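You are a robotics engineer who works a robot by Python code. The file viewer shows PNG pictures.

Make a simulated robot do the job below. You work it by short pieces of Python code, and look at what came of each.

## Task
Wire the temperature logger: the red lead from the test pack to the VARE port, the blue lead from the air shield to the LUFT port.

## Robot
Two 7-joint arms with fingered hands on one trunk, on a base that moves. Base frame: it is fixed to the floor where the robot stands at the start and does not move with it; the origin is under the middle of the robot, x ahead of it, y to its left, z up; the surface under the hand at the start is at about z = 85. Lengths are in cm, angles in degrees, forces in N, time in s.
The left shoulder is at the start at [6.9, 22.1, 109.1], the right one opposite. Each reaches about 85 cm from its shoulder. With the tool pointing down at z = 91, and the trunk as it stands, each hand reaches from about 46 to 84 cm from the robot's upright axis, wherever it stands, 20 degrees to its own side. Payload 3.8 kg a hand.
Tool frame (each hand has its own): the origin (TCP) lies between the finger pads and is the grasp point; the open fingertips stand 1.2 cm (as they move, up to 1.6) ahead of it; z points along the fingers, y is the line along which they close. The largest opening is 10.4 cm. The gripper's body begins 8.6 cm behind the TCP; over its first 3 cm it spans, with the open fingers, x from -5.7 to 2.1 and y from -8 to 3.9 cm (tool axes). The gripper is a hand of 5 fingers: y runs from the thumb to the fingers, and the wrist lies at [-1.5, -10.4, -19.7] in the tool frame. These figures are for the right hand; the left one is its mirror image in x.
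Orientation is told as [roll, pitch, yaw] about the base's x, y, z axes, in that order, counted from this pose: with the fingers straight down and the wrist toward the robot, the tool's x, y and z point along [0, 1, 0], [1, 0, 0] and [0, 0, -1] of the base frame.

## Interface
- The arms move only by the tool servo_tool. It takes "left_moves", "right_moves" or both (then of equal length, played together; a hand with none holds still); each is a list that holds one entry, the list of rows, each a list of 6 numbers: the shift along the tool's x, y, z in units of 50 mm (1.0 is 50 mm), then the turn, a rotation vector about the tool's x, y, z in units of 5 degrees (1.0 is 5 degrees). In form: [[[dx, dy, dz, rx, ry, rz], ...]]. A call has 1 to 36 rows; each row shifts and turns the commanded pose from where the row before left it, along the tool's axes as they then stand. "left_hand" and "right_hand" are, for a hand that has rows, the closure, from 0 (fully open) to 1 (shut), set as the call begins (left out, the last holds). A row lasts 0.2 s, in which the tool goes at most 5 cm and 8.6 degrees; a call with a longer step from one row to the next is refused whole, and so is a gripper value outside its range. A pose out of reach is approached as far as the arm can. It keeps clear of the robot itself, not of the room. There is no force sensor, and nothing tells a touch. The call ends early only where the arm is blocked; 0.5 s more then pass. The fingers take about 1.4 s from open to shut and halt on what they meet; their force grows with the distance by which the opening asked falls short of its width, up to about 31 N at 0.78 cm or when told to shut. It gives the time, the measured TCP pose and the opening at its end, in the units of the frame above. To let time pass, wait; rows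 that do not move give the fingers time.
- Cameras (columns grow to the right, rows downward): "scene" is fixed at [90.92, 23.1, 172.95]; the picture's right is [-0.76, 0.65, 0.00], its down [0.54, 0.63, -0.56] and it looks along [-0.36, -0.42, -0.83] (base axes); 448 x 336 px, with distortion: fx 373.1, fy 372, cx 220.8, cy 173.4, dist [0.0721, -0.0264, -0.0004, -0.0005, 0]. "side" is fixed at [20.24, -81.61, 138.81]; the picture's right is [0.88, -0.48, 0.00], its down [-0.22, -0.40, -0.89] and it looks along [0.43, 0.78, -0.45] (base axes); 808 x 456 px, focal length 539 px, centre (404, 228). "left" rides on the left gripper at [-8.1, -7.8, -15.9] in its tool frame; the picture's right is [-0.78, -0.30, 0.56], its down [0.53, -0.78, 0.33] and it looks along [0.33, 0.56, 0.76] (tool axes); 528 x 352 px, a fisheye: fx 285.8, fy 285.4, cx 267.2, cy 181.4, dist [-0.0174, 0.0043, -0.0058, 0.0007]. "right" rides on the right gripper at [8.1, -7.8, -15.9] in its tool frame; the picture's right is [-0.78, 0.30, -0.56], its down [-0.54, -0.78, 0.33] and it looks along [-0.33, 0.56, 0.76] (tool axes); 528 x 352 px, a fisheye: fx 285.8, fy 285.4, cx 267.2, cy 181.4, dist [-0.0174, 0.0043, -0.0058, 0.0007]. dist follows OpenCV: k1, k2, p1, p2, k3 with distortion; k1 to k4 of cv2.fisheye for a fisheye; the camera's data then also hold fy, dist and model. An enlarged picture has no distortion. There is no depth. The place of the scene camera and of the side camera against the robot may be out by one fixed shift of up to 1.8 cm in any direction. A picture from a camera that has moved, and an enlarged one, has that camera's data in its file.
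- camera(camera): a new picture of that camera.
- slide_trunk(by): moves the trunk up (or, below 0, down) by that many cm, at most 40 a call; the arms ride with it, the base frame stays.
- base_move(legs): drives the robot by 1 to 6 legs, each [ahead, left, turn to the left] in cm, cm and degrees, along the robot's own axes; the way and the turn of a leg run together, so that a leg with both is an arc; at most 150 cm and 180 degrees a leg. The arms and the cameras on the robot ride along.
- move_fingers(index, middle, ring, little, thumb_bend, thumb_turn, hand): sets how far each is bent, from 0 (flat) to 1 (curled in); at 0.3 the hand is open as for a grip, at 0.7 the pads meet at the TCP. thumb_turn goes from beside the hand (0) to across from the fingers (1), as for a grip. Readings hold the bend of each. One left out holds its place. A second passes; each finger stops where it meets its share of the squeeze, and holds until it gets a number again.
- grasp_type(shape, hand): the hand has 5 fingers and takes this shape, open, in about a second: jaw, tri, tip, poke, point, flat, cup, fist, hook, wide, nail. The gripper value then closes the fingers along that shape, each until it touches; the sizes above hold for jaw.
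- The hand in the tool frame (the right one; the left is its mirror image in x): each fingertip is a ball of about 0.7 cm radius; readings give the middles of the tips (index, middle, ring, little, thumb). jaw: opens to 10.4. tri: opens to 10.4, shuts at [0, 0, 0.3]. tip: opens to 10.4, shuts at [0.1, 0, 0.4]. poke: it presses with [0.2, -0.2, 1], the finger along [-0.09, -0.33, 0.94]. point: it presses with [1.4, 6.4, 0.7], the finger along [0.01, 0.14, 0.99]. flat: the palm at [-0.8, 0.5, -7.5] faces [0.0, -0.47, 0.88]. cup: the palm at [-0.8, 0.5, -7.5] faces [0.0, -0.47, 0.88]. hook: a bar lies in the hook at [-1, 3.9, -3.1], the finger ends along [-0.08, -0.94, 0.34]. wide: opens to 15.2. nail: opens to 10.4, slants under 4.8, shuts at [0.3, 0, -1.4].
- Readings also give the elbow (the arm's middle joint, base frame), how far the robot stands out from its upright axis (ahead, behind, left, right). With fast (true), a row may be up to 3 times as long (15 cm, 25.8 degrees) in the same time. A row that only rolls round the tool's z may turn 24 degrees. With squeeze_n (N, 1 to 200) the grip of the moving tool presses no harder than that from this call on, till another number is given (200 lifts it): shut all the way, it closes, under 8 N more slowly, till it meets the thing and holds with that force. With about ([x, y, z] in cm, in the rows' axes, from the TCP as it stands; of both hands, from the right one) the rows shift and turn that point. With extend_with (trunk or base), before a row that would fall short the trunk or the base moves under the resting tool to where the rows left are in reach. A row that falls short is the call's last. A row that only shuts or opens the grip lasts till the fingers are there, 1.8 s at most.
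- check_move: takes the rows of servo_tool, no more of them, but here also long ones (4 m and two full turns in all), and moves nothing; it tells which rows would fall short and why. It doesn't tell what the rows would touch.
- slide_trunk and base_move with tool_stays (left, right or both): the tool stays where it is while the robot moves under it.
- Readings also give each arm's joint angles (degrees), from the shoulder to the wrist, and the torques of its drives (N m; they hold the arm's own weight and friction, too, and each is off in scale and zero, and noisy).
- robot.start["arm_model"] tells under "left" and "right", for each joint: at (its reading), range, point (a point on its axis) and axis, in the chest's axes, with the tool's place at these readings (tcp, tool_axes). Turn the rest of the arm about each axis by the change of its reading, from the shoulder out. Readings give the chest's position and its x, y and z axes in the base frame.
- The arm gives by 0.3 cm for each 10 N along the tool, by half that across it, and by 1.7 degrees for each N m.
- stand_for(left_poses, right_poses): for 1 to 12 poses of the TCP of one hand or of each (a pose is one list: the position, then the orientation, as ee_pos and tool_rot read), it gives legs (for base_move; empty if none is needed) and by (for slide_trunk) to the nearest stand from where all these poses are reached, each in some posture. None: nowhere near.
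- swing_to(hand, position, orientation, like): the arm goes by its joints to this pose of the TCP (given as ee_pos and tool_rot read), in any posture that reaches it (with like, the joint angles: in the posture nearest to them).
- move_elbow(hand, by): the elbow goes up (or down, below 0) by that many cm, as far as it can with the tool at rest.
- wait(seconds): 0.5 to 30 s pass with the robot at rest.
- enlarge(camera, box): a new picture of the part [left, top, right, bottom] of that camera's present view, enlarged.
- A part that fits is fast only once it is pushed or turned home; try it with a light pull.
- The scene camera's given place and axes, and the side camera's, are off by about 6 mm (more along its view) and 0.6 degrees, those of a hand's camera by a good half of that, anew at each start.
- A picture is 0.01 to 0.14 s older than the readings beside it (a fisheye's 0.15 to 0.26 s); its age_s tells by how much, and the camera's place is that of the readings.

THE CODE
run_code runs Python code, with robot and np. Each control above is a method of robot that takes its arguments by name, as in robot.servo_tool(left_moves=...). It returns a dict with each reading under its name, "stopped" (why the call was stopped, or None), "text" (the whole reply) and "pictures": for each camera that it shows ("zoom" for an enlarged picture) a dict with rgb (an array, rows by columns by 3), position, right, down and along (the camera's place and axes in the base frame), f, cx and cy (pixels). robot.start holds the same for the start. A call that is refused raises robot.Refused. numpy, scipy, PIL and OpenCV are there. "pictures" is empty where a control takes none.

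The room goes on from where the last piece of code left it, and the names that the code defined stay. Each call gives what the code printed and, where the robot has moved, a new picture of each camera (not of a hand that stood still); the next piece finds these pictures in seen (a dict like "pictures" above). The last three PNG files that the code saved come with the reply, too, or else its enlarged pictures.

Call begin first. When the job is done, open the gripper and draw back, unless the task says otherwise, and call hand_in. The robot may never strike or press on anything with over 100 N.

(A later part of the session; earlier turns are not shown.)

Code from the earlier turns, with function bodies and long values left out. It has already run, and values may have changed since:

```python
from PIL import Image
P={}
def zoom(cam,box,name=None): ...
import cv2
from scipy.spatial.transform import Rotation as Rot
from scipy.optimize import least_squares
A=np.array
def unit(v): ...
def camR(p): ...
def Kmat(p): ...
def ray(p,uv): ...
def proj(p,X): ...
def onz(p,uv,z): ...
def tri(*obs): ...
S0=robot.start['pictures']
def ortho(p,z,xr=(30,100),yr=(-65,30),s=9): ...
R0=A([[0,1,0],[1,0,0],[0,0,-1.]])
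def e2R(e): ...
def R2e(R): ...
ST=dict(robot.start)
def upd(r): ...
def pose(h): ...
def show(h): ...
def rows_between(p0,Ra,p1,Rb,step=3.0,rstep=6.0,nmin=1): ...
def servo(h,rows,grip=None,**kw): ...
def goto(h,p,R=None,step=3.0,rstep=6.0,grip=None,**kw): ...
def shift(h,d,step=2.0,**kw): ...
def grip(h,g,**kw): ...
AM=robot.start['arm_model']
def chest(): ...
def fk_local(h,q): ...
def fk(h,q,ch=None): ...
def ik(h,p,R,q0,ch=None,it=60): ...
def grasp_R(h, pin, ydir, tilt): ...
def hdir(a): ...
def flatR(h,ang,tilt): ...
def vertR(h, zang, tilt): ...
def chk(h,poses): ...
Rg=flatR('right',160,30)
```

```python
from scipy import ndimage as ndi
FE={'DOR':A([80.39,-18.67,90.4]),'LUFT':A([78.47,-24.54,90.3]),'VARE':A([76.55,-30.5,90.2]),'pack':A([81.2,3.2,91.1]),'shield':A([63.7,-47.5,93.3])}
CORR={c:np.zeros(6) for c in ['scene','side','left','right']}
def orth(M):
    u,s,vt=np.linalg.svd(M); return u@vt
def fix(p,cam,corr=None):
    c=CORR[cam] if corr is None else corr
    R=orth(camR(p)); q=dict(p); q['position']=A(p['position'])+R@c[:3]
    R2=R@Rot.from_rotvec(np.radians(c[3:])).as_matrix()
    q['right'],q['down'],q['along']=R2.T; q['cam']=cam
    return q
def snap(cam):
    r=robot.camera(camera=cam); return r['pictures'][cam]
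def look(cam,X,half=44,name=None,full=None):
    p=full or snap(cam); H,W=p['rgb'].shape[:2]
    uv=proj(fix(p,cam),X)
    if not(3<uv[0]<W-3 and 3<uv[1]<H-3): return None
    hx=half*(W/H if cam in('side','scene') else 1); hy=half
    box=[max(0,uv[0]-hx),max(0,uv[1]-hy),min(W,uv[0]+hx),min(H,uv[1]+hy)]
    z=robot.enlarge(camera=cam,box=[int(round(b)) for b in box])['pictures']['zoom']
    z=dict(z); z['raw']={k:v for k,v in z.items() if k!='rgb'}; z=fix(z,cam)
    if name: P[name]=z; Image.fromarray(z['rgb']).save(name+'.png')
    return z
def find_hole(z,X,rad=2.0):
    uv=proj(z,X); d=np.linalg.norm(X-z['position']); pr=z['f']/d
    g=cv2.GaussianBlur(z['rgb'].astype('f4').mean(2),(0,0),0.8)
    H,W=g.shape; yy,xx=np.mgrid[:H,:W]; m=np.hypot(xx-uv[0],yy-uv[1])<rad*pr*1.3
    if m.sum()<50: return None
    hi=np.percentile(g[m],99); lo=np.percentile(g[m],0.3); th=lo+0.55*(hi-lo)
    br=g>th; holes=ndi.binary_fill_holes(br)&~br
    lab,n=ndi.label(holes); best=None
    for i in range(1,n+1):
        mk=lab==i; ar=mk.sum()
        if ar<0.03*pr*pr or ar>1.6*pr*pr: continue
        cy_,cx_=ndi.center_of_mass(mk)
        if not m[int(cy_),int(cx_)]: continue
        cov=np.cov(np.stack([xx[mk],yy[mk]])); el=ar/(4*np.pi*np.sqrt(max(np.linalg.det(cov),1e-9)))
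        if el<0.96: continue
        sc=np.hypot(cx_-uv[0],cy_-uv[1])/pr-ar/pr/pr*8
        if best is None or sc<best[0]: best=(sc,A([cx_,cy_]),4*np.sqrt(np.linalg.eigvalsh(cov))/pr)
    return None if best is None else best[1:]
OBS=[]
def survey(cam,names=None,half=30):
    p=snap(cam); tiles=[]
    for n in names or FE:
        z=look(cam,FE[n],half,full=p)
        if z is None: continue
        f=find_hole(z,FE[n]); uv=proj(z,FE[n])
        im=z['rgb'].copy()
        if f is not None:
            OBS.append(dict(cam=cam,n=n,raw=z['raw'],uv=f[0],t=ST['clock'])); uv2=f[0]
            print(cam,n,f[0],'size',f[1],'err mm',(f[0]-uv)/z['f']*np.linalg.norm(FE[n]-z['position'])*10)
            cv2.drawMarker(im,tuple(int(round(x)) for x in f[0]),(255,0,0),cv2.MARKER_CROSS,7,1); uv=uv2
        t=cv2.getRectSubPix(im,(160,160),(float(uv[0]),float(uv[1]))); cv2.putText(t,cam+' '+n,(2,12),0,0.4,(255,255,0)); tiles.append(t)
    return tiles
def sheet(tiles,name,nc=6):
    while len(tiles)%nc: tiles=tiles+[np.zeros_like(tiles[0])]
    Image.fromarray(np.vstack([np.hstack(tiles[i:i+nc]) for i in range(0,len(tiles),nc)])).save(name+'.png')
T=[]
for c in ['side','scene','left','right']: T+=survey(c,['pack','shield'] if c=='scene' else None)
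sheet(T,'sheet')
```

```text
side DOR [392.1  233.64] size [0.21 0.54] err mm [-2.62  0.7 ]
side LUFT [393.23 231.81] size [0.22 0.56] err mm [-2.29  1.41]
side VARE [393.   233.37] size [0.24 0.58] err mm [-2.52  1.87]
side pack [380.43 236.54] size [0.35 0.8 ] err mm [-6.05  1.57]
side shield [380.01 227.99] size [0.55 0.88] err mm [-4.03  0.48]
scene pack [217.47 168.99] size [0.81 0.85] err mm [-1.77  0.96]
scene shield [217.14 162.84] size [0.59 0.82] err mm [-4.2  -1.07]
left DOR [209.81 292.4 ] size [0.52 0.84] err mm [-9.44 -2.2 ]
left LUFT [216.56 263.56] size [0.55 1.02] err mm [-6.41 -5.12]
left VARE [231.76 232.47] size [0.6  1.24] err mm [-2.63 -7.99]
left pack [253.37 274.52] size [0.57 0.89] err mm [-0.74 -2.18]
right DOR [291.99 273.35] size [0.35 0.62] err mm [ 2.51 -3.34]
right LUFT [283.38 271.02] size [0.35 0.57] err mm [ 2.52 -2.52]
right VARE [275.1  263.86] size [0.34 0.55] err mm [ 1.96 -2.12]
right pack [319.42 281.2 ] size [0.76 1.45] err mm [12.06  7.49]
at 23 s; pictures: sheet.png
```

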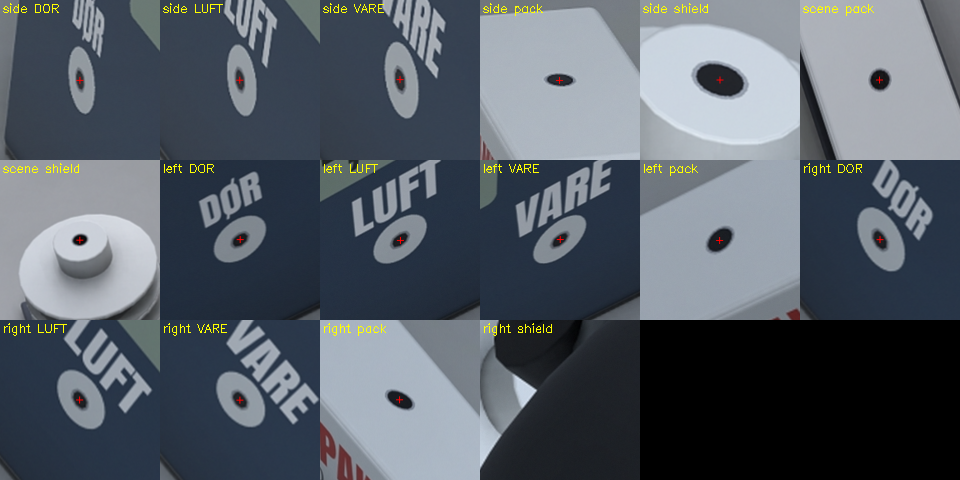

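```python
T=[]
for p,e in [([60,-32,106],[0,0,-35]),([58,-42,106],[0,-15,-65]),([64,-30,102],[0,-30,0]),([60,-28,104],[0,-15,35]),([50,-48,104],[10,-10,20])]:
    goto('right',p,e2R(e)); upd(robot.wait(seconds=0.5)); show('right')
    T+=survey('right')
sheet(T,'sheet')
print(ST['chest position'],ST['chest axes'])
```

```text
right pos [ 59.91 -31.91 106.04] rot [  0.1  -0.2 -34.8] w 9.79 q [-18.7 137.3  35.6  93.5  94.  -68.7  71.7] elbow [ 20.37 -40.69 127.32]
right DOR [298.93 259.25] size [0.37 0.91] err mm [-0.5  -9.86]
right LUFT [292.21 252.84] size [0.34 0.73] err mm [-0.02 -8.  ]
right VARE [280.98 240.54] size [0.31 0.61] err mm [-0.25 -6.58]
right pos [ 58.09 -42.09 106.09] rot [ -0.2 -14.9 -65. ] w 9.79 q [-18.9 135.2  31.6  96.3  74.9 -85.3  99.5] elbow [ 20.15 -41.76 126.43]
right shield [242.57 219.93] size [0.66 0.81] err mm [-5.65 -5.64]
right pos [ 63.78 -29.82 101.85] rot [  0.  -30.1   0. ] w 9.79 q [-19.  118.3  28.1 112.6  40.5 -33.4  81.1] elbow [ 16.76 -47.27 120.55]
right DOR [279.95 280.57] size [0.44 0.57] err mm [-0.37  1.29]
right LUFT [268.58 263.78] size [0.43 0.54] err mm [-0.62  0.97]
right VARE [265.9  255.43] size [0.42 0.52] err mm [-1.3   0.59]
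right pack [348.17 325.52] size [0.59 2.06] err mm [16.   15.09]
right shield [227.32 325.03] size [0.5  1.13] err mm [-5.13 -4.53]
right pos [ 60.18 -28.16 104.08] rot [  0.  -14.8  34.8] w 9.79 q [-22.5 116.2  38.7  95.8 128.1 -39.3 -21.5] elbow [ 16.97 -47.57 119.95]
right DOR [269.92 273.94] size [0.34 0.52] err mm [1.59 1.76]
right LUFT [271.38 269.35] size [0.36 0.52] err mm [1.46 1.5 ]
right VARE [267.4  261.81] size [0.37 0.52] err mm [0.96 1.01]
right pack [298.01 317.23] size [0.44 0.95] err mm [4.12 9.61]
right pos [ 49.93 -48.27 103.87] rot [  9.7 -10.2  20.2] w 9.79 q [ -1.4  85.5  37.2  87.3 111.6 -73.7 -21.8] elbow [  9.01 -51.12 107.98]
right DOR [301.48 301.54] size [0.32 0.63] err mm [6.59 5.8 ]
right LUFT [297.11 301.31] size [0.33 0.59] err mm [6.2  5.45]
right VARE [290.92 292.45] size [0.33 0.56] err mm [5.27 4.94]
right pack [299.85 230.59] size [0.47 1.26] err mm [10.49 11.59]
right shield [279.23 265.47] size [0.54 0.77] err mm [3.01 0.57]
[2.87, 0.08, 110.0] [[0.9785, 0.0, -0.2062], [0.0, 1.0, 0.0], [0.2062, 0.0, 0.9785]]
at 43 s; pictures: scene, right, side, sheet.png
```

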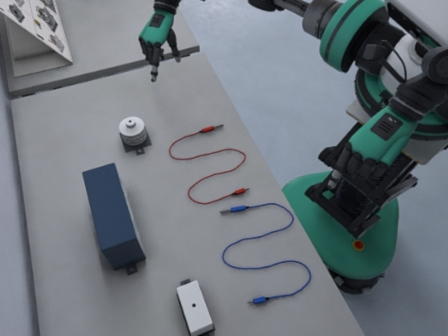

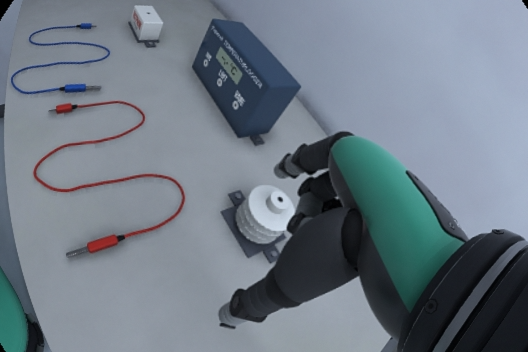

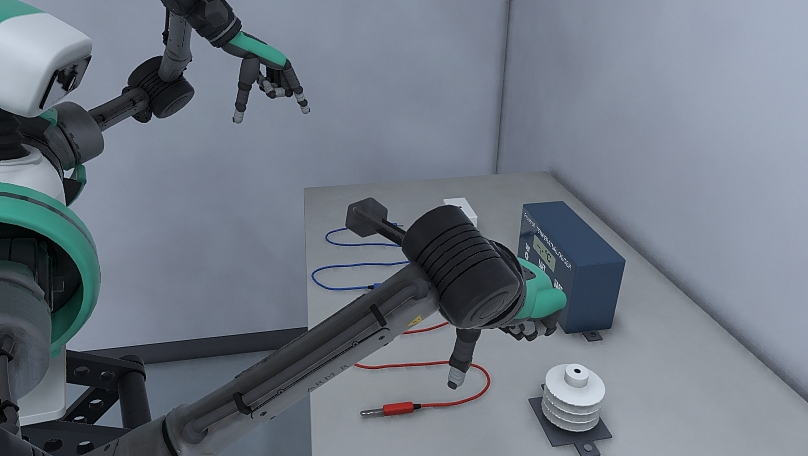

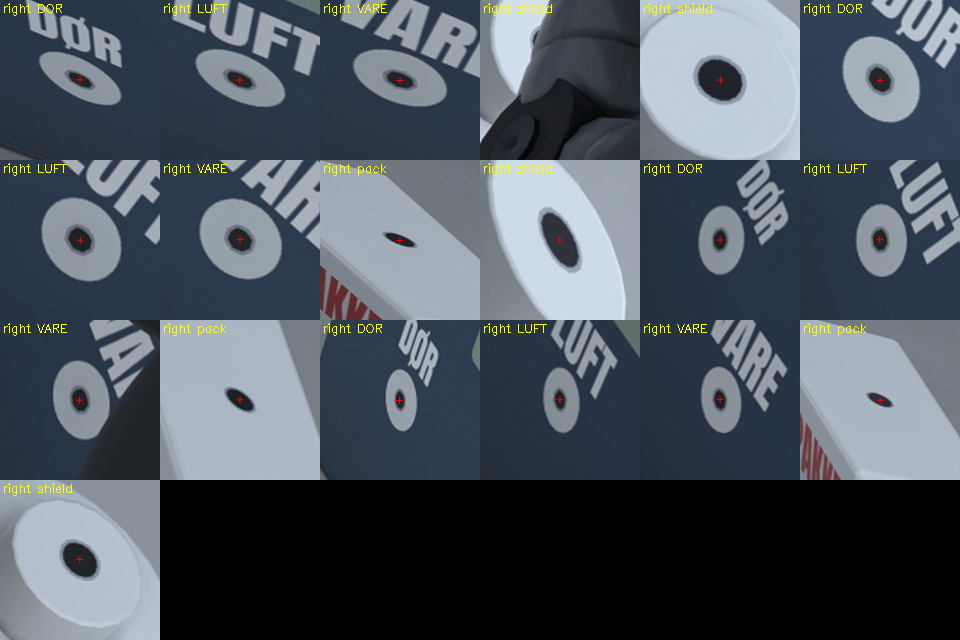

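```python
goto('right',[48,-45,108],e2R([0,0,20]))
T=[]
for p,e in [([62,8,106],[0,0,0]),([64,4,104],[0,-25,-25]),([62,-2,104],[0,-20,-55]),([60,10,104],[0,-25,25])]:
    print(chk('left',[(p,e2R(e))]).split('\n')[0])
    goto('left',p,e2R(e)); upd(robot.wait(seconds=0.5)); show('left')
    T+=survey('left')
sheet(T,'sheet')
def bundle(verbose=True):
    cams=list(CORR); names=list(FE)
    views=sorted({(o['cam'],tuple(np.round(o['raw']['position'],2))) for o in OBS if o['cam'] in('left','right')})
    vi={v:i for i,v in enumerate(views)}
    def unpack(x):
        return {c:x[6*i:6*i+6] for i,c in enumerate(cams)},{n:x[24+3*i:27+3*i] for i,n in enumerate(names)},x[24+3*len(names):].reshape(-1,6)
    def res(x,det=False):
        C,F,V=unpack(x); r=[]
        for o in OBS:
            c=C[o['cam']]; k=(o['cam'],tuple(np.round(o['raw']['position'],2)))
            if k in vi: c=c+V[vi[k]]
            p=fix(o['raw'],o['cam'],c); oo,d=ray(p,o['uv']); v=F[o['n']]-oo
            e=v-d*np.dot(v,d); e1=unit(np.cross(d,p['down'])); e2=np.cross(d,e1)
            r+= [e@e1/0.025,e@e2/0.025]
        if det: return A(r).reshape(-1,2)*0.25
        for c in cams:
            s=A([1.2]*3+[0.6]*3) if c in('side','scene') else A([0.3]*3+[0.35]*3)
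            r+=list(C[c]/s)
        r+=list((V/A([0.04]*3+[0.08]*3)).ravel())
        return A(r)
    x0=np.r_[np.concatenate([CORR[c] for c in cams]),np.concatenate([FE[n] for n in names]),np.zeros(6*len(views))]
    s=least_squares(res,x0); C,F,V=unpack(s.x)
    cov=np.linalg.inv(s.jac.T@s.jac); sd=np.sqrt(np.diag(cov))
    for c in cams: CORR[c]=C[c].copy()
    for n in names: FE[n]=F[n].copy()
    if verbose:
        for i,c in enumerate(cams): print(c,C[c],'+-',sd[6*i:6*i+6])
        for i,n in enumerate(names): print(n,F[n],'+-',sd[24+3*i:27+3*i])
        print('res mm rms',np.sqrt((res(s.x,True)**2).mean()),'max',np.abs(res(s.x,True)).max(),'view rms',np.sqrt((V**2).mean(0)),'cost',2*s.cost,len(OBS)*2)
    return s
s=bundle()
```

```text
every row is in reach
left pos [ 61.95   8.05 105.97] rot [0.  0.  0.1] w 9.85 q [108.8  29.7 -72.9  86.5  64.4 -89.6  53. ] elbow [ 33.08  33.91 113.78]
left DOR [187.55 296.44] size [0.5  0.97] err mm [-13.67  -1.39]
left LUFT [187.6  300.45] size [0.56 1.31] err mm [-11.85  -4.05]
left VARE [239.7 427.8] size [0.59 1.79] err mm [-9.05 -7.29]
left pack [249.4  259.63] size [0.61 0.84] err mm [-0.56 -2.5 ]
every row is in reach
left pos [ 64.04   3.98 104.  ] rot [  0.3 -24.9 -25.2] w 9.85 q [ 96.9  40.7 -71.3 102.4  51.2 -56.4  42.5] elbow [ 30.89  39.07 108.83]
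left DOR [207.42 302.49] size [0.47 0.63] err mm [-8.64  6.03]
left LUFT [212.12 304.22] size [0.51 0.72] err mm [-7.28  4.5 ]
left VARE [210.84 298.82] size [0.55 0.82] err mm [-5.9   3.05]
left pack [260.5  263.14] size [0.47 0.79] err mm [-0.07  1.61]
every row is in reach
left pos [ 61.92  -2.1  104.1 ] rot [ -0.1 -20.3 -54.8] w 9.85 q [ 96.1  32.7 -67.   88.   86.  -52.5  -1.7] elbow [ 32.82  35.74 108.3 ]
left DOR [232.77 308.71] size [0.41 0.52] err mm [-7.17 10.92]
left LUFT [231.08 301.5 ] size [0.41 0.54] err mm [-6.03  8.63]
left VARE [237.49 296.45] size [0.41 0.56] err mm [-4.95  6.69]
left shield [222.61 298.15] size [0.42 1.21] err mm [-4.34  1.29]
every row is in reach
left pos [ 60.18  10.15 103.93] rot [ -0.1 -24.7  24.5] w 9.85 q [ 104.6   31.4  -79.1  107.7   32.6 -105.3   85.6] elbow [ 33.37  34.56 110.98]
left pack [286.55 276.61] size [0.58 1.07] err mm [10.37 -1.07]
scene [-0.55  0.41 -0.07 -0.18  0.06  0.46] +- [0.69 0.79 0.42 0.44 0.41 0.27]
side [ 0.72 -0.04  0.18 -0.26  0.4   0.22] +- [0.35 0.6  0.53 0.28 0.17 0.28]
left [ 0.36 -0.34  0.85 -0.1  -0.14  0.3 ] +- [0.14 0.13 0.1  0.16 0.14 0.1 ]
right [ 0.05 -0.02 -0.07 -0.09  0.11 -0.07] +- [0.1  0.1  0.08 0.11 0.11 0.1 ]
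DOR [ 82.03 -18.62  89.28] +- [0.06 0.07 0.11]
LUFT [ 79.89 -24.75  89.28] +- [0.05 0.06 0.11]
VARE [ 77.75 -30.88  89.28] +- [0.05 0.06 0.11]
pack [82.22  3.   90.21] +- [0.1  0.08 0.13]
shield [ 64.4  -47.91  92.82] +- [0.05 0.06 0.12]
res mm rms 0.07836625346052989 max 0.34203849081290494 view rms [0.01 0.02 0.02 0.05 0.04 0.01] cost 45.274938658048946 92
at 62 s; pictures: scene, right, left, side, sheet.png
```

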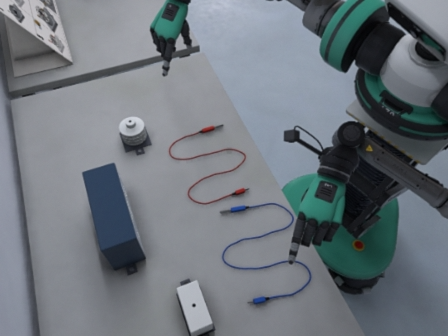

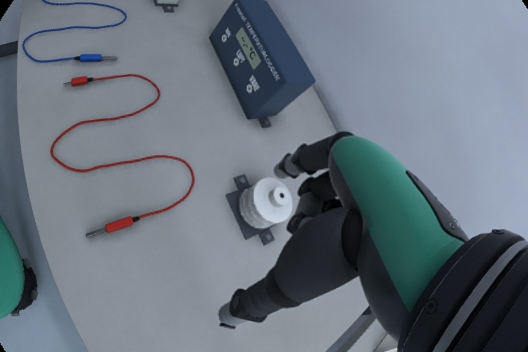

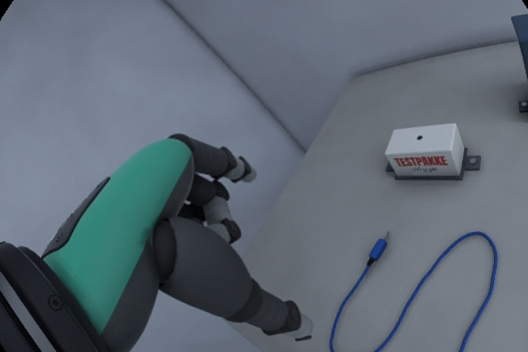

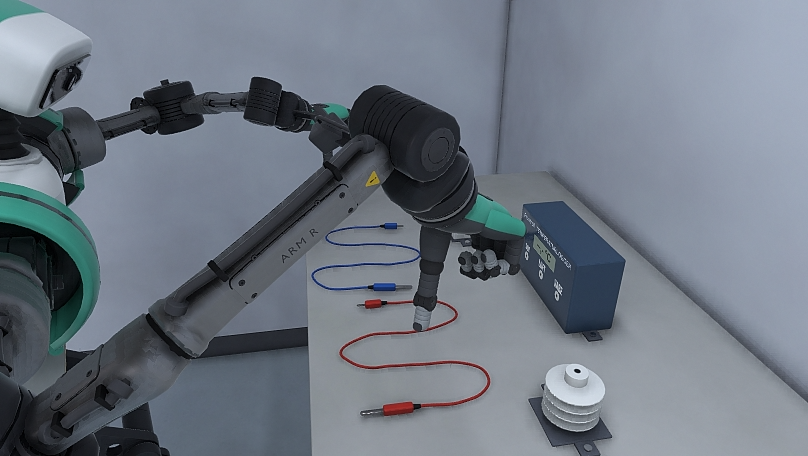

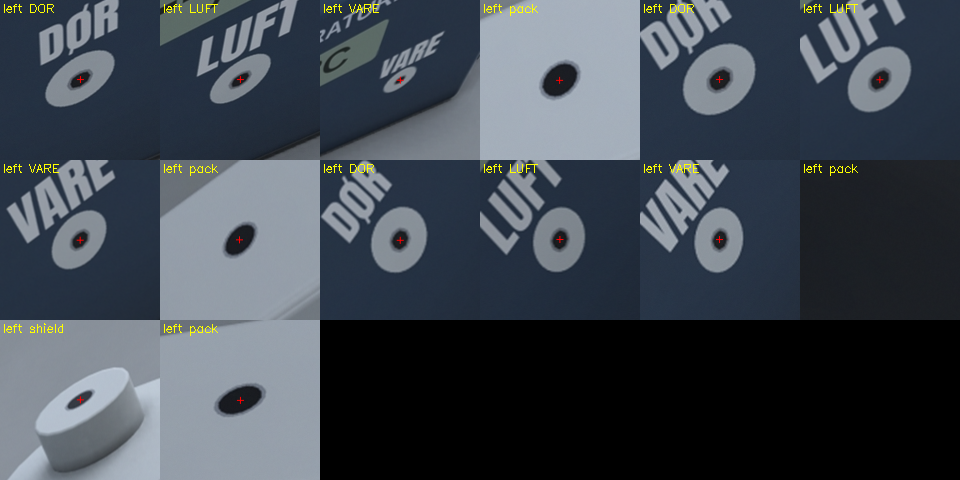

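```python
def F_(n,cam): return fix(P[n],cam)
def Ps(n): return fix(P[n],{'s':'side','l':'left','r':'right','c':'scene'}[n[0]])
E={}
for n,a,b in [('rprobe_tip',('s_redprobe',(197,270)),('r_redprobe',(148,374))),('rprobe_boot',('s_redprobe',(621,216)),('r_redprobe',(380,108))),
 ('bprobe_tip',('s_mid',(677,150)),('l_mid',(146,197))),('bprobe_boot',('s_mid',(233,151)),('l_mid',(162,368))),
 ('rplug_tip',('s_mid',(124,333)),('l_mid',(351,389))),('rplug_boot',('s_mid',(426,305)),('l_mid',(302,267))),
 ('bplug_tip',('s_far',(233,267)),('l_pack',(231,409))),('bplug_boot',('s_far',(78,268)),('l_pack',(224,503)))]:
    X,e=tri((Ps(a[0]),a[1]),(Ps(b[0]),b[1])); E[n]=X; print(n,X,e)
for k in ['rprobe','bprobe','rplug','bplug']:
    d=E[k+'_tip']-E[k+'_boot']; print(k,np.linalg.norm(d),np.degrees(np.arctan2(d[1],d[0])))
def box_pts(L):
    pass
def draw_end(z,tip,ax,up,dims,im=None,col=(0,255,0)):
    pinL,pinD,bodyL,w,hh,bootL=dims
    im=z['rgb'].copy() if im is None else im
    ax=unit(ax); up=unit(up-ax*np.dot(up,ax)); sd=np.cross(ax,up)
    def ln(a,b,c=col):
        a=proj(z,a);b=proj(z,b); cv2.line(im,tuple((a*16).astype(int)),tuple((b*16).astype(int)),c,1,cv2.LINE_AA,4)
    f=tip-ax*pinL; b=f-ax*bodyL
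    cs=[sd*w/2+up*hh/2,-sd*w/2+up*hh/2,-sd*w/2-up*hh/2,sd*w/2-up*hh/2]
    for i in range(4):
        ln(f+cs[i],f+cs[(i+1)%4]);ln(b+cs[i],b+cs[(i+1)%4]);ln(f+cs[i],b+cs[i])
    n=unit(np.cross(ax,tip-z['position']))*pinD/2
    ln(tip+n,f+n);ln(tip-n,f-n);ln(tip+n,tip-n);ln(b,b-ax*bootL)
    return im
Z=A([0,0,1.])
PROBE=[3.0,0.65,4.0,1.2,1.2,1.0]; PLUG=[1.5,0.4,2.8,1.3,1.3,1.0]
im1=draw_end(Ps('s_redprobe'),E['rprobe_tip'],E['rprobe_tip']-E['rprobe_boot'],Z,PROBE)
im2=draw_end(Ps('s_mid'),E['bprobe_tip'],E['bprobe_tip']-E['bprobe_boot'],Z,PROBE)
im2=draw_end(Ps('s_mid'),E['rplug_tip'],E['rplug_tip']-E['rplug_boot'],Z,PLUG,im2)
im3=draw_end(Ps('l_mid'),E['bprobe_tip'],E['bprobe_tip']-E['bprobe_boot'],Z,PROBE)
im3=draw_end(Ps('l_mid'),E['rplug_tip'],E['rplug_tip']-E['rplug_boot'],Z,PLUG,im3)
for i,im in enumerate([im1,im2,im3]): Image.fromarray(im).save(f'o{i}.png')
```

```text
rprobe_tip [ 41.11 -34.5   85.39] [0.06 0.06]
rprobe_boot [ 48.63 -37.16  85.36] [0.04 0.04]
bprobe_tip [ 61.73 -12.26  85.36] [0.03 0.03]
bprobe_boot [54.8  -8.31 85.32] [0.01 0.01]
rplug_tip [ 50.67 -12.47  85.34] [0.06 0.06]
rplug_boot [ 55.58 -14.28  85.35] [0.02 0.02]
bplug_tip [72.16  9.58 85.25] [0.06 0.06]
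bplug_boot [67.61 12.08 85.24] [0.06 0.06]
rprobe 7.970724059358651 160.5303398569716
bprobe 7.982035239950978 -29.68659832422778
rplug 5.232631839457412 159.75691241586608
bplug 5.187665404602895 -28.77970819639492
at 62 s; pictures: o0.png, o1.png, o2.png
```

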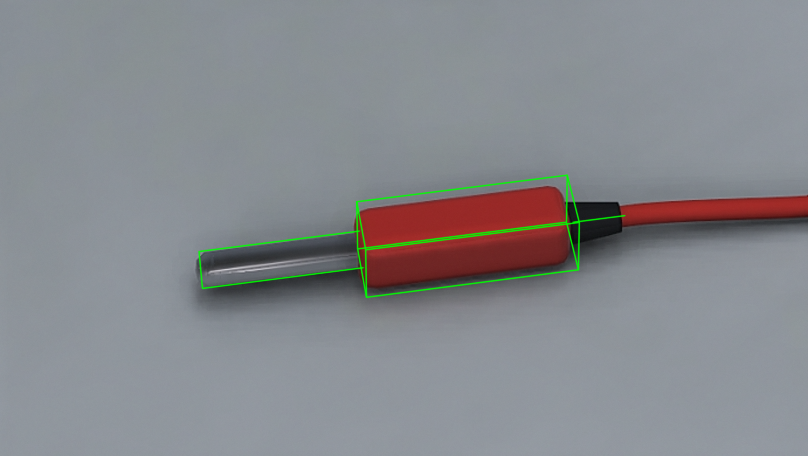

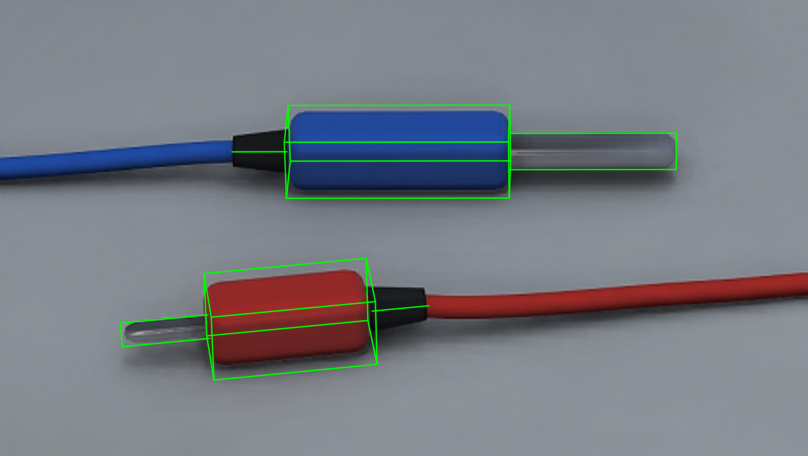

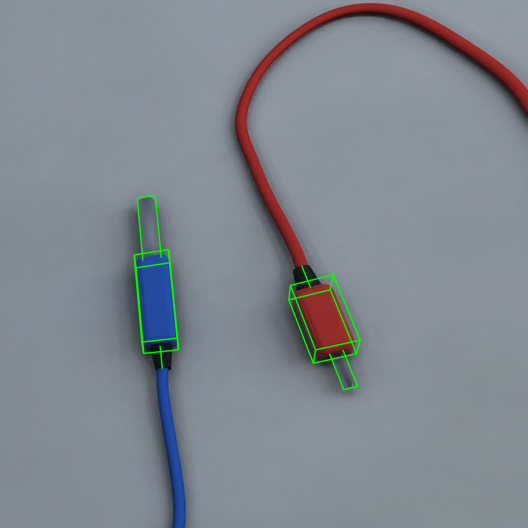

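```python
PLUG=[1.5,0.4,2.7,1.25,1.25,1.0]
UA=-19.24; U=hdir(UA); V=hdir(UA+90)
PIN=A([0.03,0,0.28])
def gotoP(h,p,R,**kw):  # pinch point to p
    return goto(h,A(p,float)-R@PIN,R,**kw)
def pinch(h):
    p,R=pose(h); t=A(ST[h+'_fingertips']); return p+R@((t[0]+t[4])/2)
def tips(h):
    p,R=pose(h); t=A(ST[h+'_fingertips']); return p+t@R.T
ax=unit((E['rprobe_tip']-E['rprobe_boot'])*[1,1,0]); G=E['rprobe_tip']-ax*5.3
Rg=flatR('right',160.5,28); print(G)
gotoP('right',G+[0,0,14],Rg,grip=0.68)
gotoP('right',G+[0,0,4],Rg)
upd(robot.wait(seconds=0.5)); show('right'); print(tips('right'))
look('side',G+[0,0,3],60,'a'); look('right',G+[0,0,1],70,'b'); look('scene',G+[0,0,3],30,'c');
```

```text
[ 46.11 -36.27  85.39]
right pos [ 46.33 -36.31  89.67] rot [28.  -0.1 70.4] w 3.23 q [-46.8 117.4  38.5  72.4 155.2 -86.3 -69. ] elbow [ 21.15 -47.27 114.87]
[[ 46.99 -34.    89.39]
 [ 49.03 -37.7   93.41]
 [ 50.59 -38.57  93.32]
 [ 51.81 -39.07  93.5 ]
 [ 45.3  -38.49  89.37]]
at 68 s; pictures: scene, right, side, a.png, b.png, c.png
```

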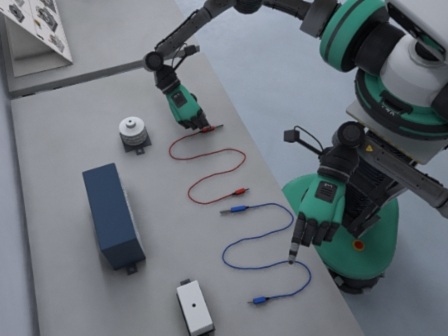

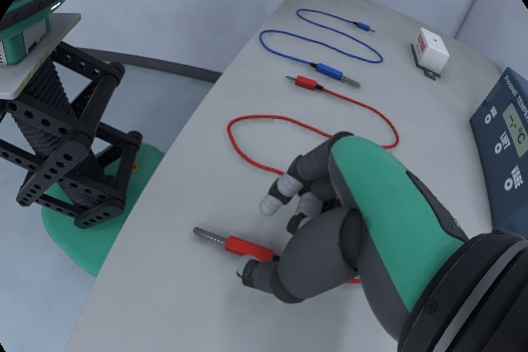

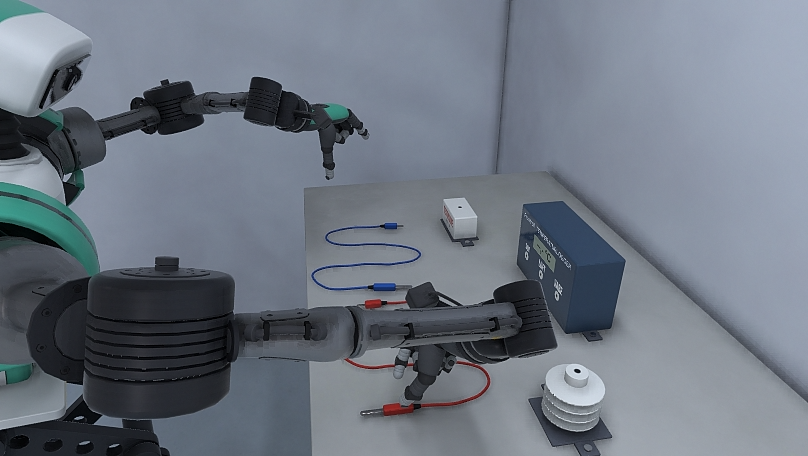

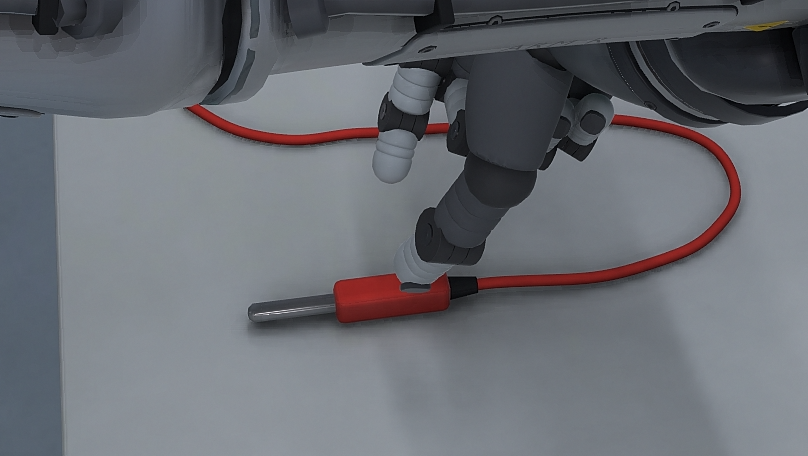

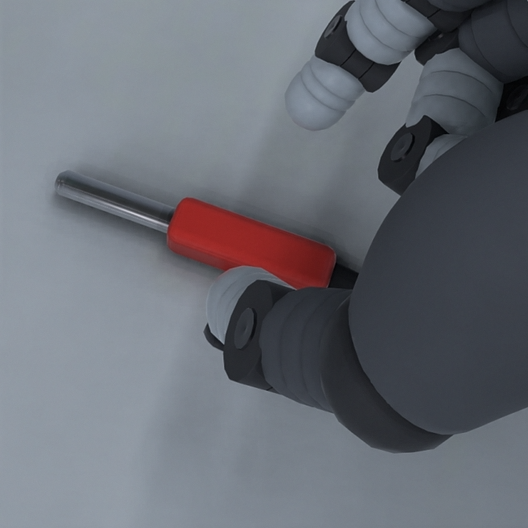

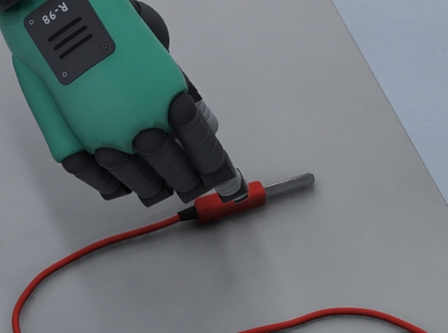

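```python
z=fix(P['h_tip'],'side'); p0=A([50.88,-31.16,114.08]); Rr=e2R([0,0,0])
def onplane(z,uv,p,n):
    o,d=ray(z,uv); return o+d*np.dot(p-o,n)/np.dot(d,n)
for n,uv,xt in [('thumb tip',(342,372),0),('idx tip',(368,362),0),('lit PIP',(456,298),-4.6),('lit DIP',(402,289),-4.4),('lit PIP bottom',(456,316),-4.8),('ring PIP bottom',(450,323),-3.2),('ring DIP bot',(388,316),-3.0),('thumb nail',(342,393),0),('thumb IP',(330,336),-0.8)]:
    X=onplane(z,uv,p0+Rr[:,0]*xt,Rr[:,0]); t=Rr.T@(X-p0)
    print(n,t,'height over pinch at 28:',(0.28-t[2])*np.cos(np.radians(28))+t[0]*np.sin(np.radians(28)))
def mark(z,pts,r=0.7,im=None,col=(0,255,0)):
    im=z['rgb'].copy() if im is None else im
    for X in pts:
        uv=proj(z,X); d=np.dot(X-z['position'],z['along'])
        cv2.circle(im,tuple((uv*16).astype(int)),int(16*r*z['f']/d),col,1,cv2.LINE_AA,4)
    return im
for n in 'abc': Image.fromarray(mark(P[n],tips('right')[[0,4]])).save('o'+n+'.png')
```

```text
thumb tip [ 0.   -0.91  0.42] height over pinch at 28: -0.1266100860596958
idx tip [0.   0.33 0.23] height over pinch at 28: 0.04035464223447215
lit PIP [-4.6   1.48 -3.88] height over pinch at 28: 1.512447241191623
lit DIP [-4.4  -0.85 -4.6 ] height over pinch at 28: 2.2424466879781675
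lit PIP bottom [-4.8   1.38 -3.23] height over pinch at 28: 0.8457762330009642
ring PIP bottom [-3.2   2.19 -2.24] height over pinch at 28: 0.7197466115886633
ring DIP bot [-3.   -0.58 -2.99] height over pinch at 28: 1.481642875498785
thumb nail [ 0.   -0.91  1.37] height over pinch at 28: -0.9638765164812474
thumb IP [-0.8  -1.93 -1.65] height over pinch at 28: 1.3311624718602657
at 68 s; pictures: oa.png, ob.png, oc.png
```

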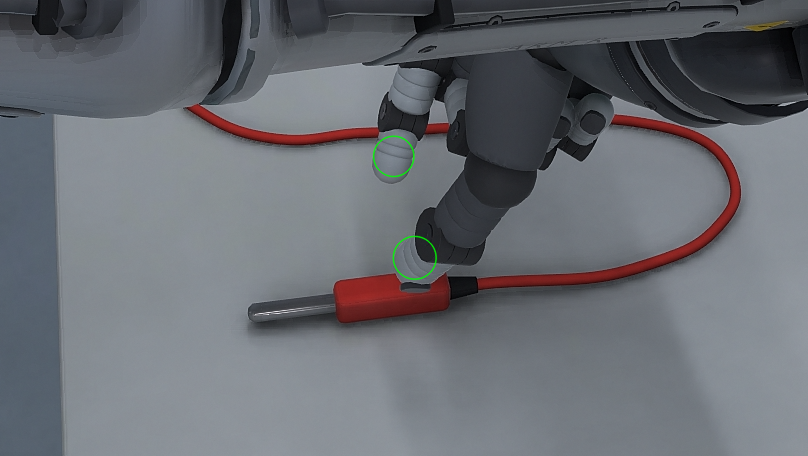

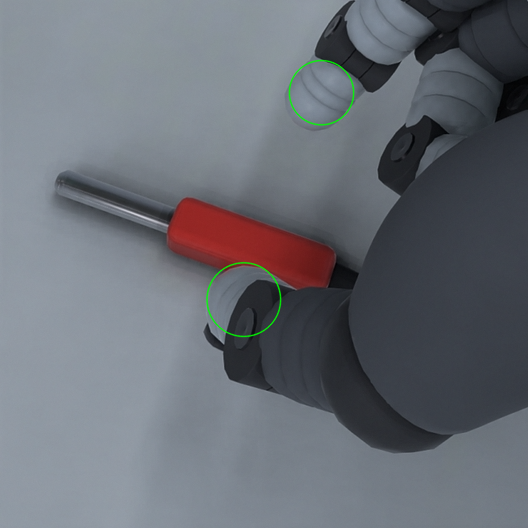

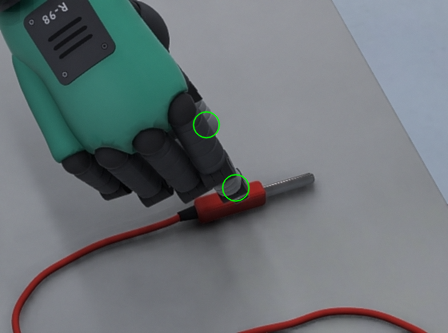

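```python
def wrench(h,dtau):
    pp,RR,pts,ax=fk(h,ST[h+'_joint angles'])
    J=np.cross(ax,(pinch(h)-pts)/100)   # 7x3
    return -np.linalg.lstsq(J,A(dtau),rcond=None)[0]
grip('right',0.75)
gotoP('right',[G[0],G[1],86.3],Rg,step=1.0); upd(robot.wait(seconds=0.5))
t0=A(ST['right_joint torques']); print(pinch('right'),t0)
for i in range(7):
    shift('right',[0,0,-0.12]); print(i,A(ST['right_ee_pos']),pinch('right'),A(ST['right_tool_rot']),A(ST['right_joint torques']),wrench('right',A(ST['right_joint torques'])-t0),ST['right_width'])
look('side',G,35,'a'); look('right',G,60,'b');
```

```text
[ 45.99 -36.53  86.35] [15.53  6.22  9.55 -3.56  0.79 -0.44  0.  ]
0 [ 46.23 -36.53  86.59] [ 46.02 -36.52  86.3 ] [27.7  0.  70.9] [16.02  5.79  9.29 -2.77  0.71 -0.29  0.03] [ 1.32 -0.18 -0.86] 2.58
1 [ 46.16 -36.49  86.34] [ 45.95 -36.48  86.05] [27.8  0.  70.9] [15.23  6.91  9.58 -3.64  0.84 -0.35 -0.02] [-1.17 -1.02  1.25] 2.58
2 [ 46.2  -36.54  86.43] [ 45.99 -36.53  86.14] [27.8  0.  70.9] [15.4   6.83  9.5  -3.69  0.84 -0.34 -0.01] [-1.08 -0.71  0.95] 2.59
3 [ 46.23 -36.54  86.41] [ 46.03 -36.51  86.11] [27.7  0.  70.9] [14.17  6.37  9.1  -3.47  0.62 -0.13 -0.1 ] [-0.93 -0.83  3.48] 2.62
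4 [ 46.16 -36.57  86.41] [ 46.04 -36.57  86.11] [27.7  0.1 70.9] [13.23  6.78  8.23 -3.34  0.64 -0.26 -0.09] [-0.58 -1.54  5.67] 2.7
5 [ 46.28 -36.45  86.35] [ 45.99 -36.45  86.13] [27.5  0.2 71. ] [12.96  6.2   6.87 -2.64  0.14  0.14 -0.16] [ 0.7  -0.97  7.24] 2.5
6 [ 46.16 -36.46  86.14] [ 45.9  -36.49  85.9 ] [27.6  0.  71. ] [11.95  5.07  5.87 -2.4  -0.2   0.72 -0.22] [1.13 0.15 9.91] 2.73
at 76 s; pictures: scene, right, side, a.png, b.png
```

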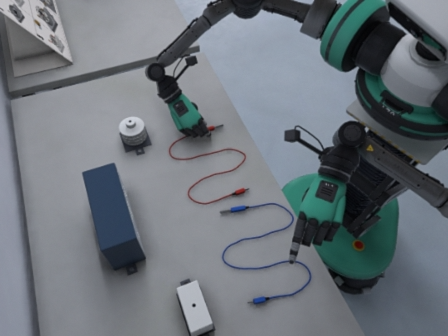

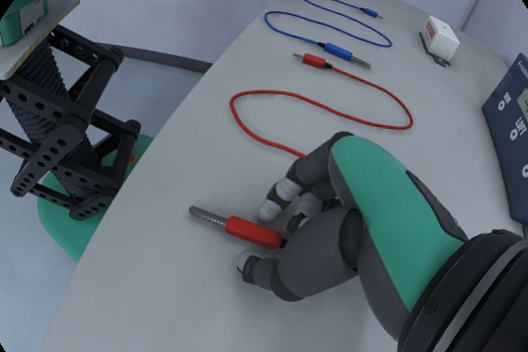

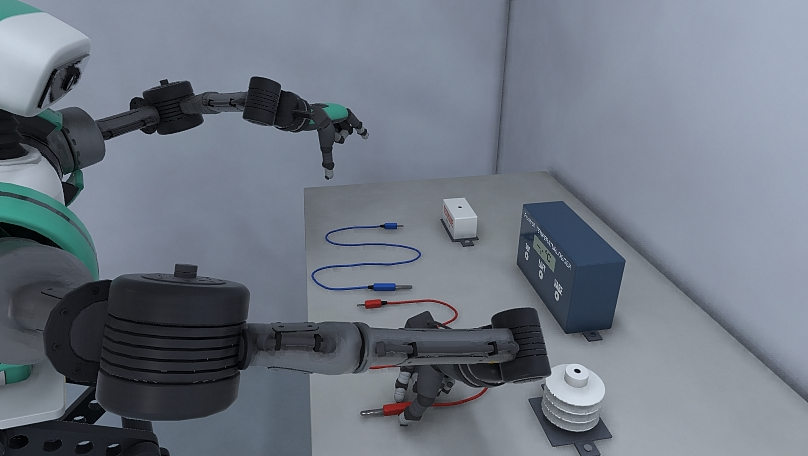

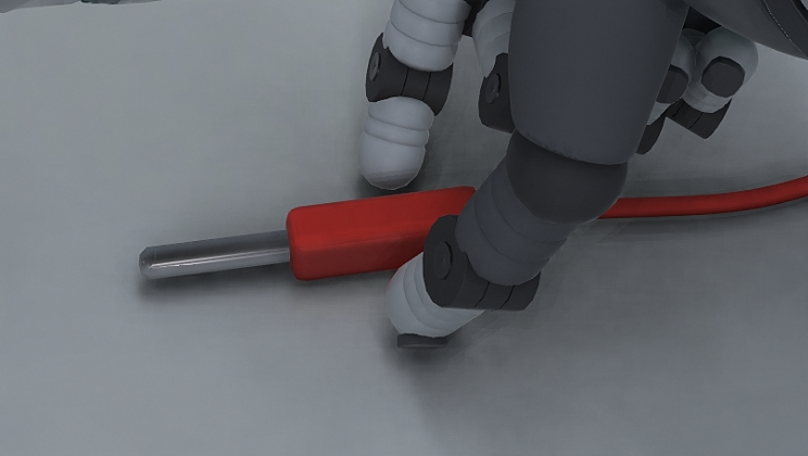

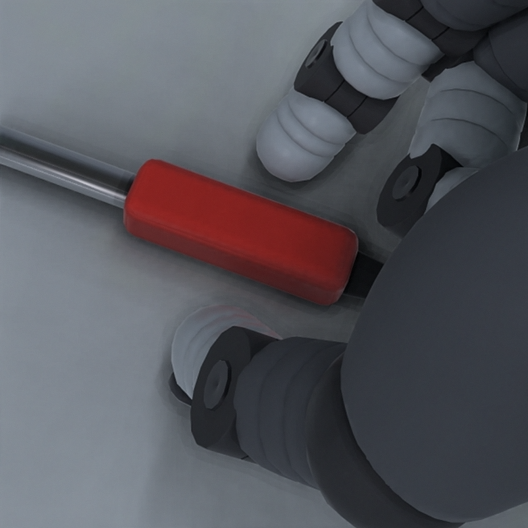

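```python
print('idx ball',tri((P['a'],(389,160)),(P['b'],(289,149))), tips('right')[0])
print('thumb ball',tri((P['a'],(418,305)),(P['b'],(212,345))), tips('right')[4])
print('probe rear/boot',tri((P['a'],(139,263)),(fix(P['r_redprobe'],'right'),(148,374))))
print('nail corner',tri((P['a'],(398,342)),(P['b'],(170,385))))
shift('right',[0,0,0.45]); upd(robot.wait(seconds=0.5)); print(pinch('right'),wrench('right',A(ST['right_joint torques'])-t0))
def aimR(h,zdir,updir=(0,0,1),roll=0):
    z=unit(zdir); y=unit(A(updir,float)-z*np.dot(updir,z)); x=np.cross(y,z)
    return np.stack([x,y,z],1)@Rot.from_rotvec([0,0,np.radians(roll)]).as_matrix()
CAM={'left':A([-8.1,-7.8,-15.9]),'right':A([8.1,-7.8,-15.9])}
for roll in [0,30,60,90,-30]:
    R=aimR('left',G-A([40,-8,96]),roll=roll); p=A([40,-8,96])-R@CAM['left']
    q,e,pts=ik('left',p,R,ST['left_joint angles']); print(roll,p,R2e(R),q,e,pts[3],pts[5],chk('left',[(p,R)]).split('\n')[0])
```

```text
idx ball (array([ 46.59, -34.57,  85.59]), array([0.07, 0.07])) [ 46.57 -34.57  85.84]
thumb ball (array([ 45.3 , -38.05,  85.39]), array([0.09, 0.09])) [ 45.24 -38.42  85.97]
probe rear/boot (array([ 41.11, -34.49,  85.41]), array([0.07, 0.07]))
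nail corner (array([ 44.6 , -38.62,  85.28]), array([0.03, 0.03]))
[ 46.26 -36.39  86.09] [-1.25 -0.13  3.7 ]
0 [ 51.64 -23.5   97.85] [  0.   -69.86 -77.8 ] [ 50.94   4.6  -48.86  84.34 -53.35  26.06  94.  ] 0.0008609028480028155 [26.81 22.22 87.72] [48.44 -1.57 94.83] every row is in reach
30 [ 46.99 -25.57 100.67] [  53.74  -54.4  -136.99] [ 60.17   4.87 -53.86  84.24 -51.96  37.88  76.48] 0.0007436298265262979 [29.88 22.2  91.04] [48.85 -3.29 99.68] every row is in reach
60 [ 41.3  -26.84 100.77] [  67.05  -28.   -156.56] [ 69.62   6.62 -61.98  88.27 -54.45  44.95  62.69] 0.001754903786726636 [32.37 22.87 94.76] [ 46.69  -5.34 103.89] every row is in reach
90 [ 36.12 -26.96  98.13] [  69.86   -0.   -167.8 ] [ 81.59   9.52 -74.38  95.22 -57.64  45.89  49.83] 0.0003424902799169017 [34.57 24.12 99.83] [ 42.53  -7.16 106.34] every row is in reach
-30 [ 54.02 -21.19  93.07] [-53.74 -54.4  -18.61] [ 46.61   9.66 -53.46  88.54 -52.38   6.11 115.93] 0.0008966546941500265 [24.93 24.65 86.25] [45.57 -0.62 90.65] every row is in reach
at 77 s; pictures: scene, side
```

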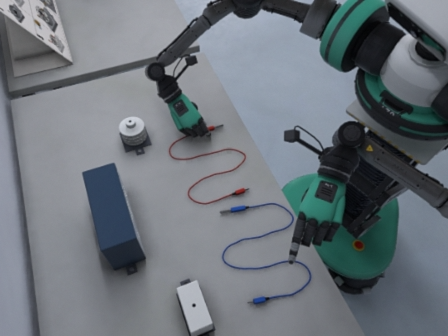

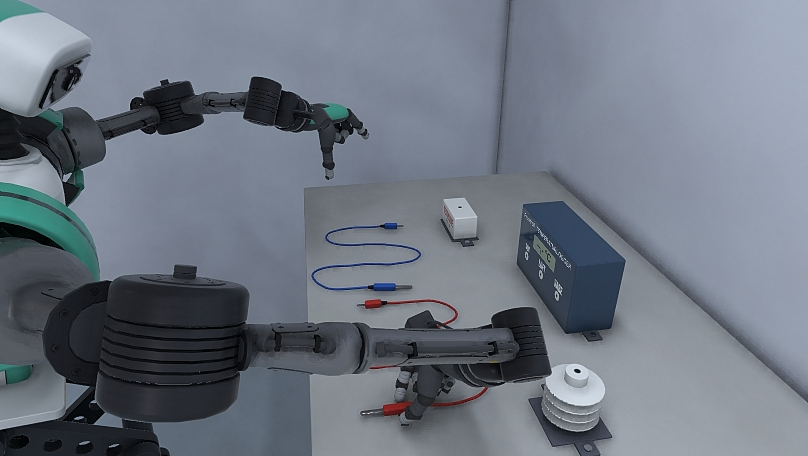

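```python
shift('right',[0,0,0.1]); print(pinch('right'),wrench('right',A(ST['right_joint torques'])-t0))
grip('right',1.0,squeeze_n=6); upd(robot.wait(seconds=1.0))
print(ST['right_width'],ST['right_fingertips'],pinch('right'),wrench('right',A(ST['right_joint torques'])-t0))
look('side',G,35,'a'); look('right',G,60,'b'); look('scene',G,28,'c');
```

```text
[ 46.11 -36.4   86.03] [ 0.42  0.85 -0.4 ]
0.93 [[0.11, 0.99, 0.43], [-0.93, -0.18, -5.86], [-2.46, -0.59, -6.49], [-3.7, -0.62, -7.0], [-0.02, -1.28, 0.31]] [ 45.94 -36.5   86.07] [-0.52 -0.22 -0.06]
at 80 s; pictures: scene, right, side, a.png, b.png, c.png
```

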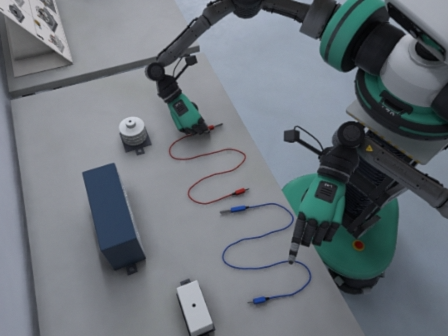

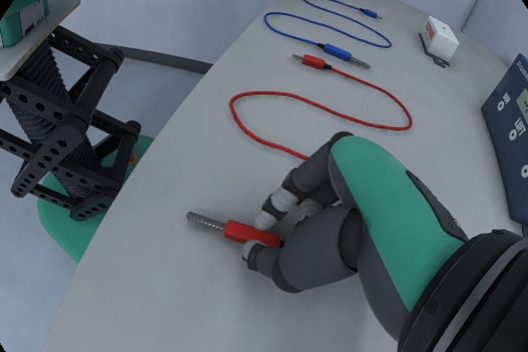

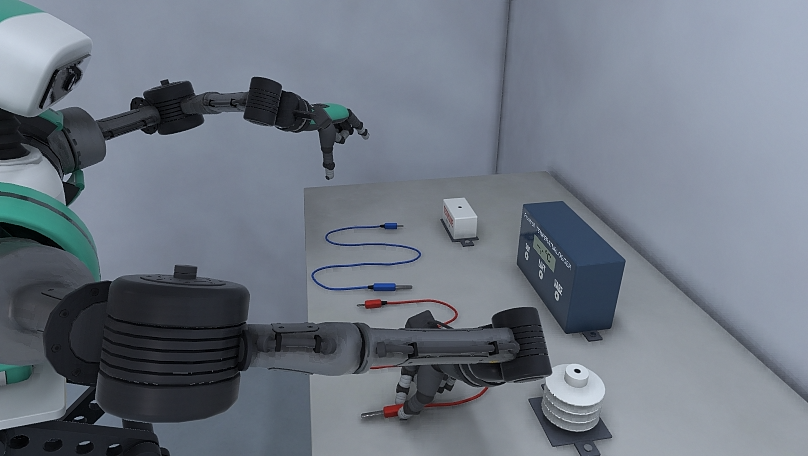

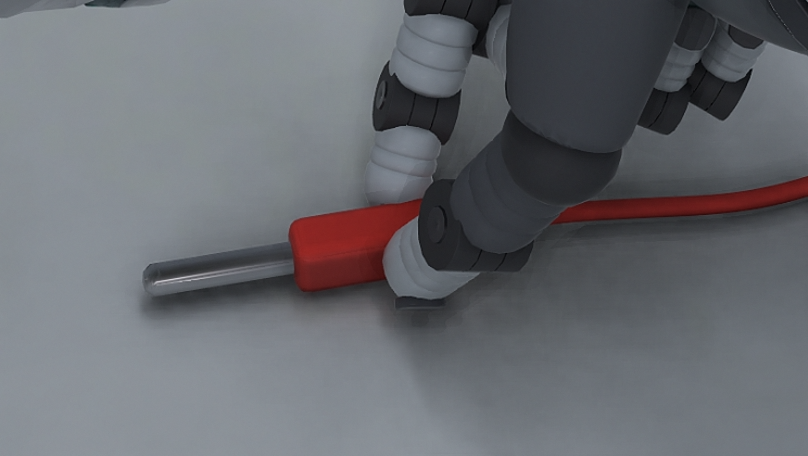

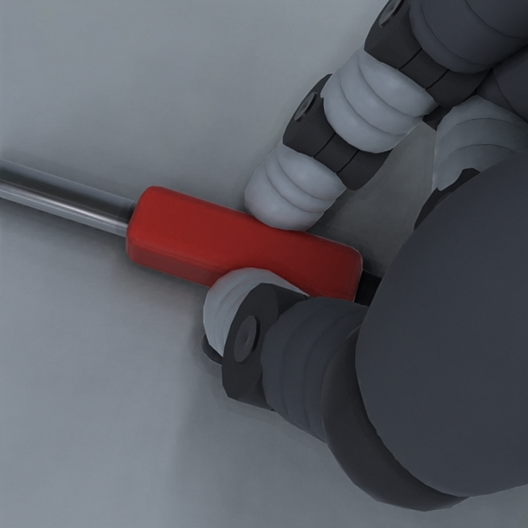

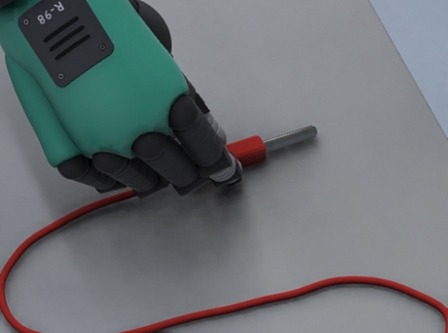

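```python
grip('right',1.0,squeeze_n=16); upd(robot.wait(seconds=0.5)); print(ST['right_width'],ST['right_fingertips'])
shift('right',[0,0,3],step=0.6); upd(robot.wait(seconds=0.5)); print(ST['right_width'],ST['right_fingertips']); show('right')
g=pinch('right')
look('side',g,35,'a'); look('right',g+ax*1.5,65,'b'); look('scene',g,28,'c');
```

```text
0.65 [[0.07, 0.9, 0.38], [-0.76, -0.19, -5.83], [-2.49, -0.5, -6.53], [-3.67, -0.51, -7.07], [0.06, -1.23, 0.27]]
0.65 [[0.07, 0.9, 0.38], [-0.76, -0.19, -5.83], [-2.49, -0.5, -6.53], [-3.67, -0.51, -7.07], [0.06, -1.23, 0.27]]
right pos [ 46.08 -36.45  89.12] rot [27.6  0.  71. ] w 0.65 q [-47.4 117.2  38.9  72.7 154.5 -86.  -69.5] elbow [ 20.78 -47.45 114.82]
at 83 s; pictures: scene, right, side, a.png, b.png, c.png
```

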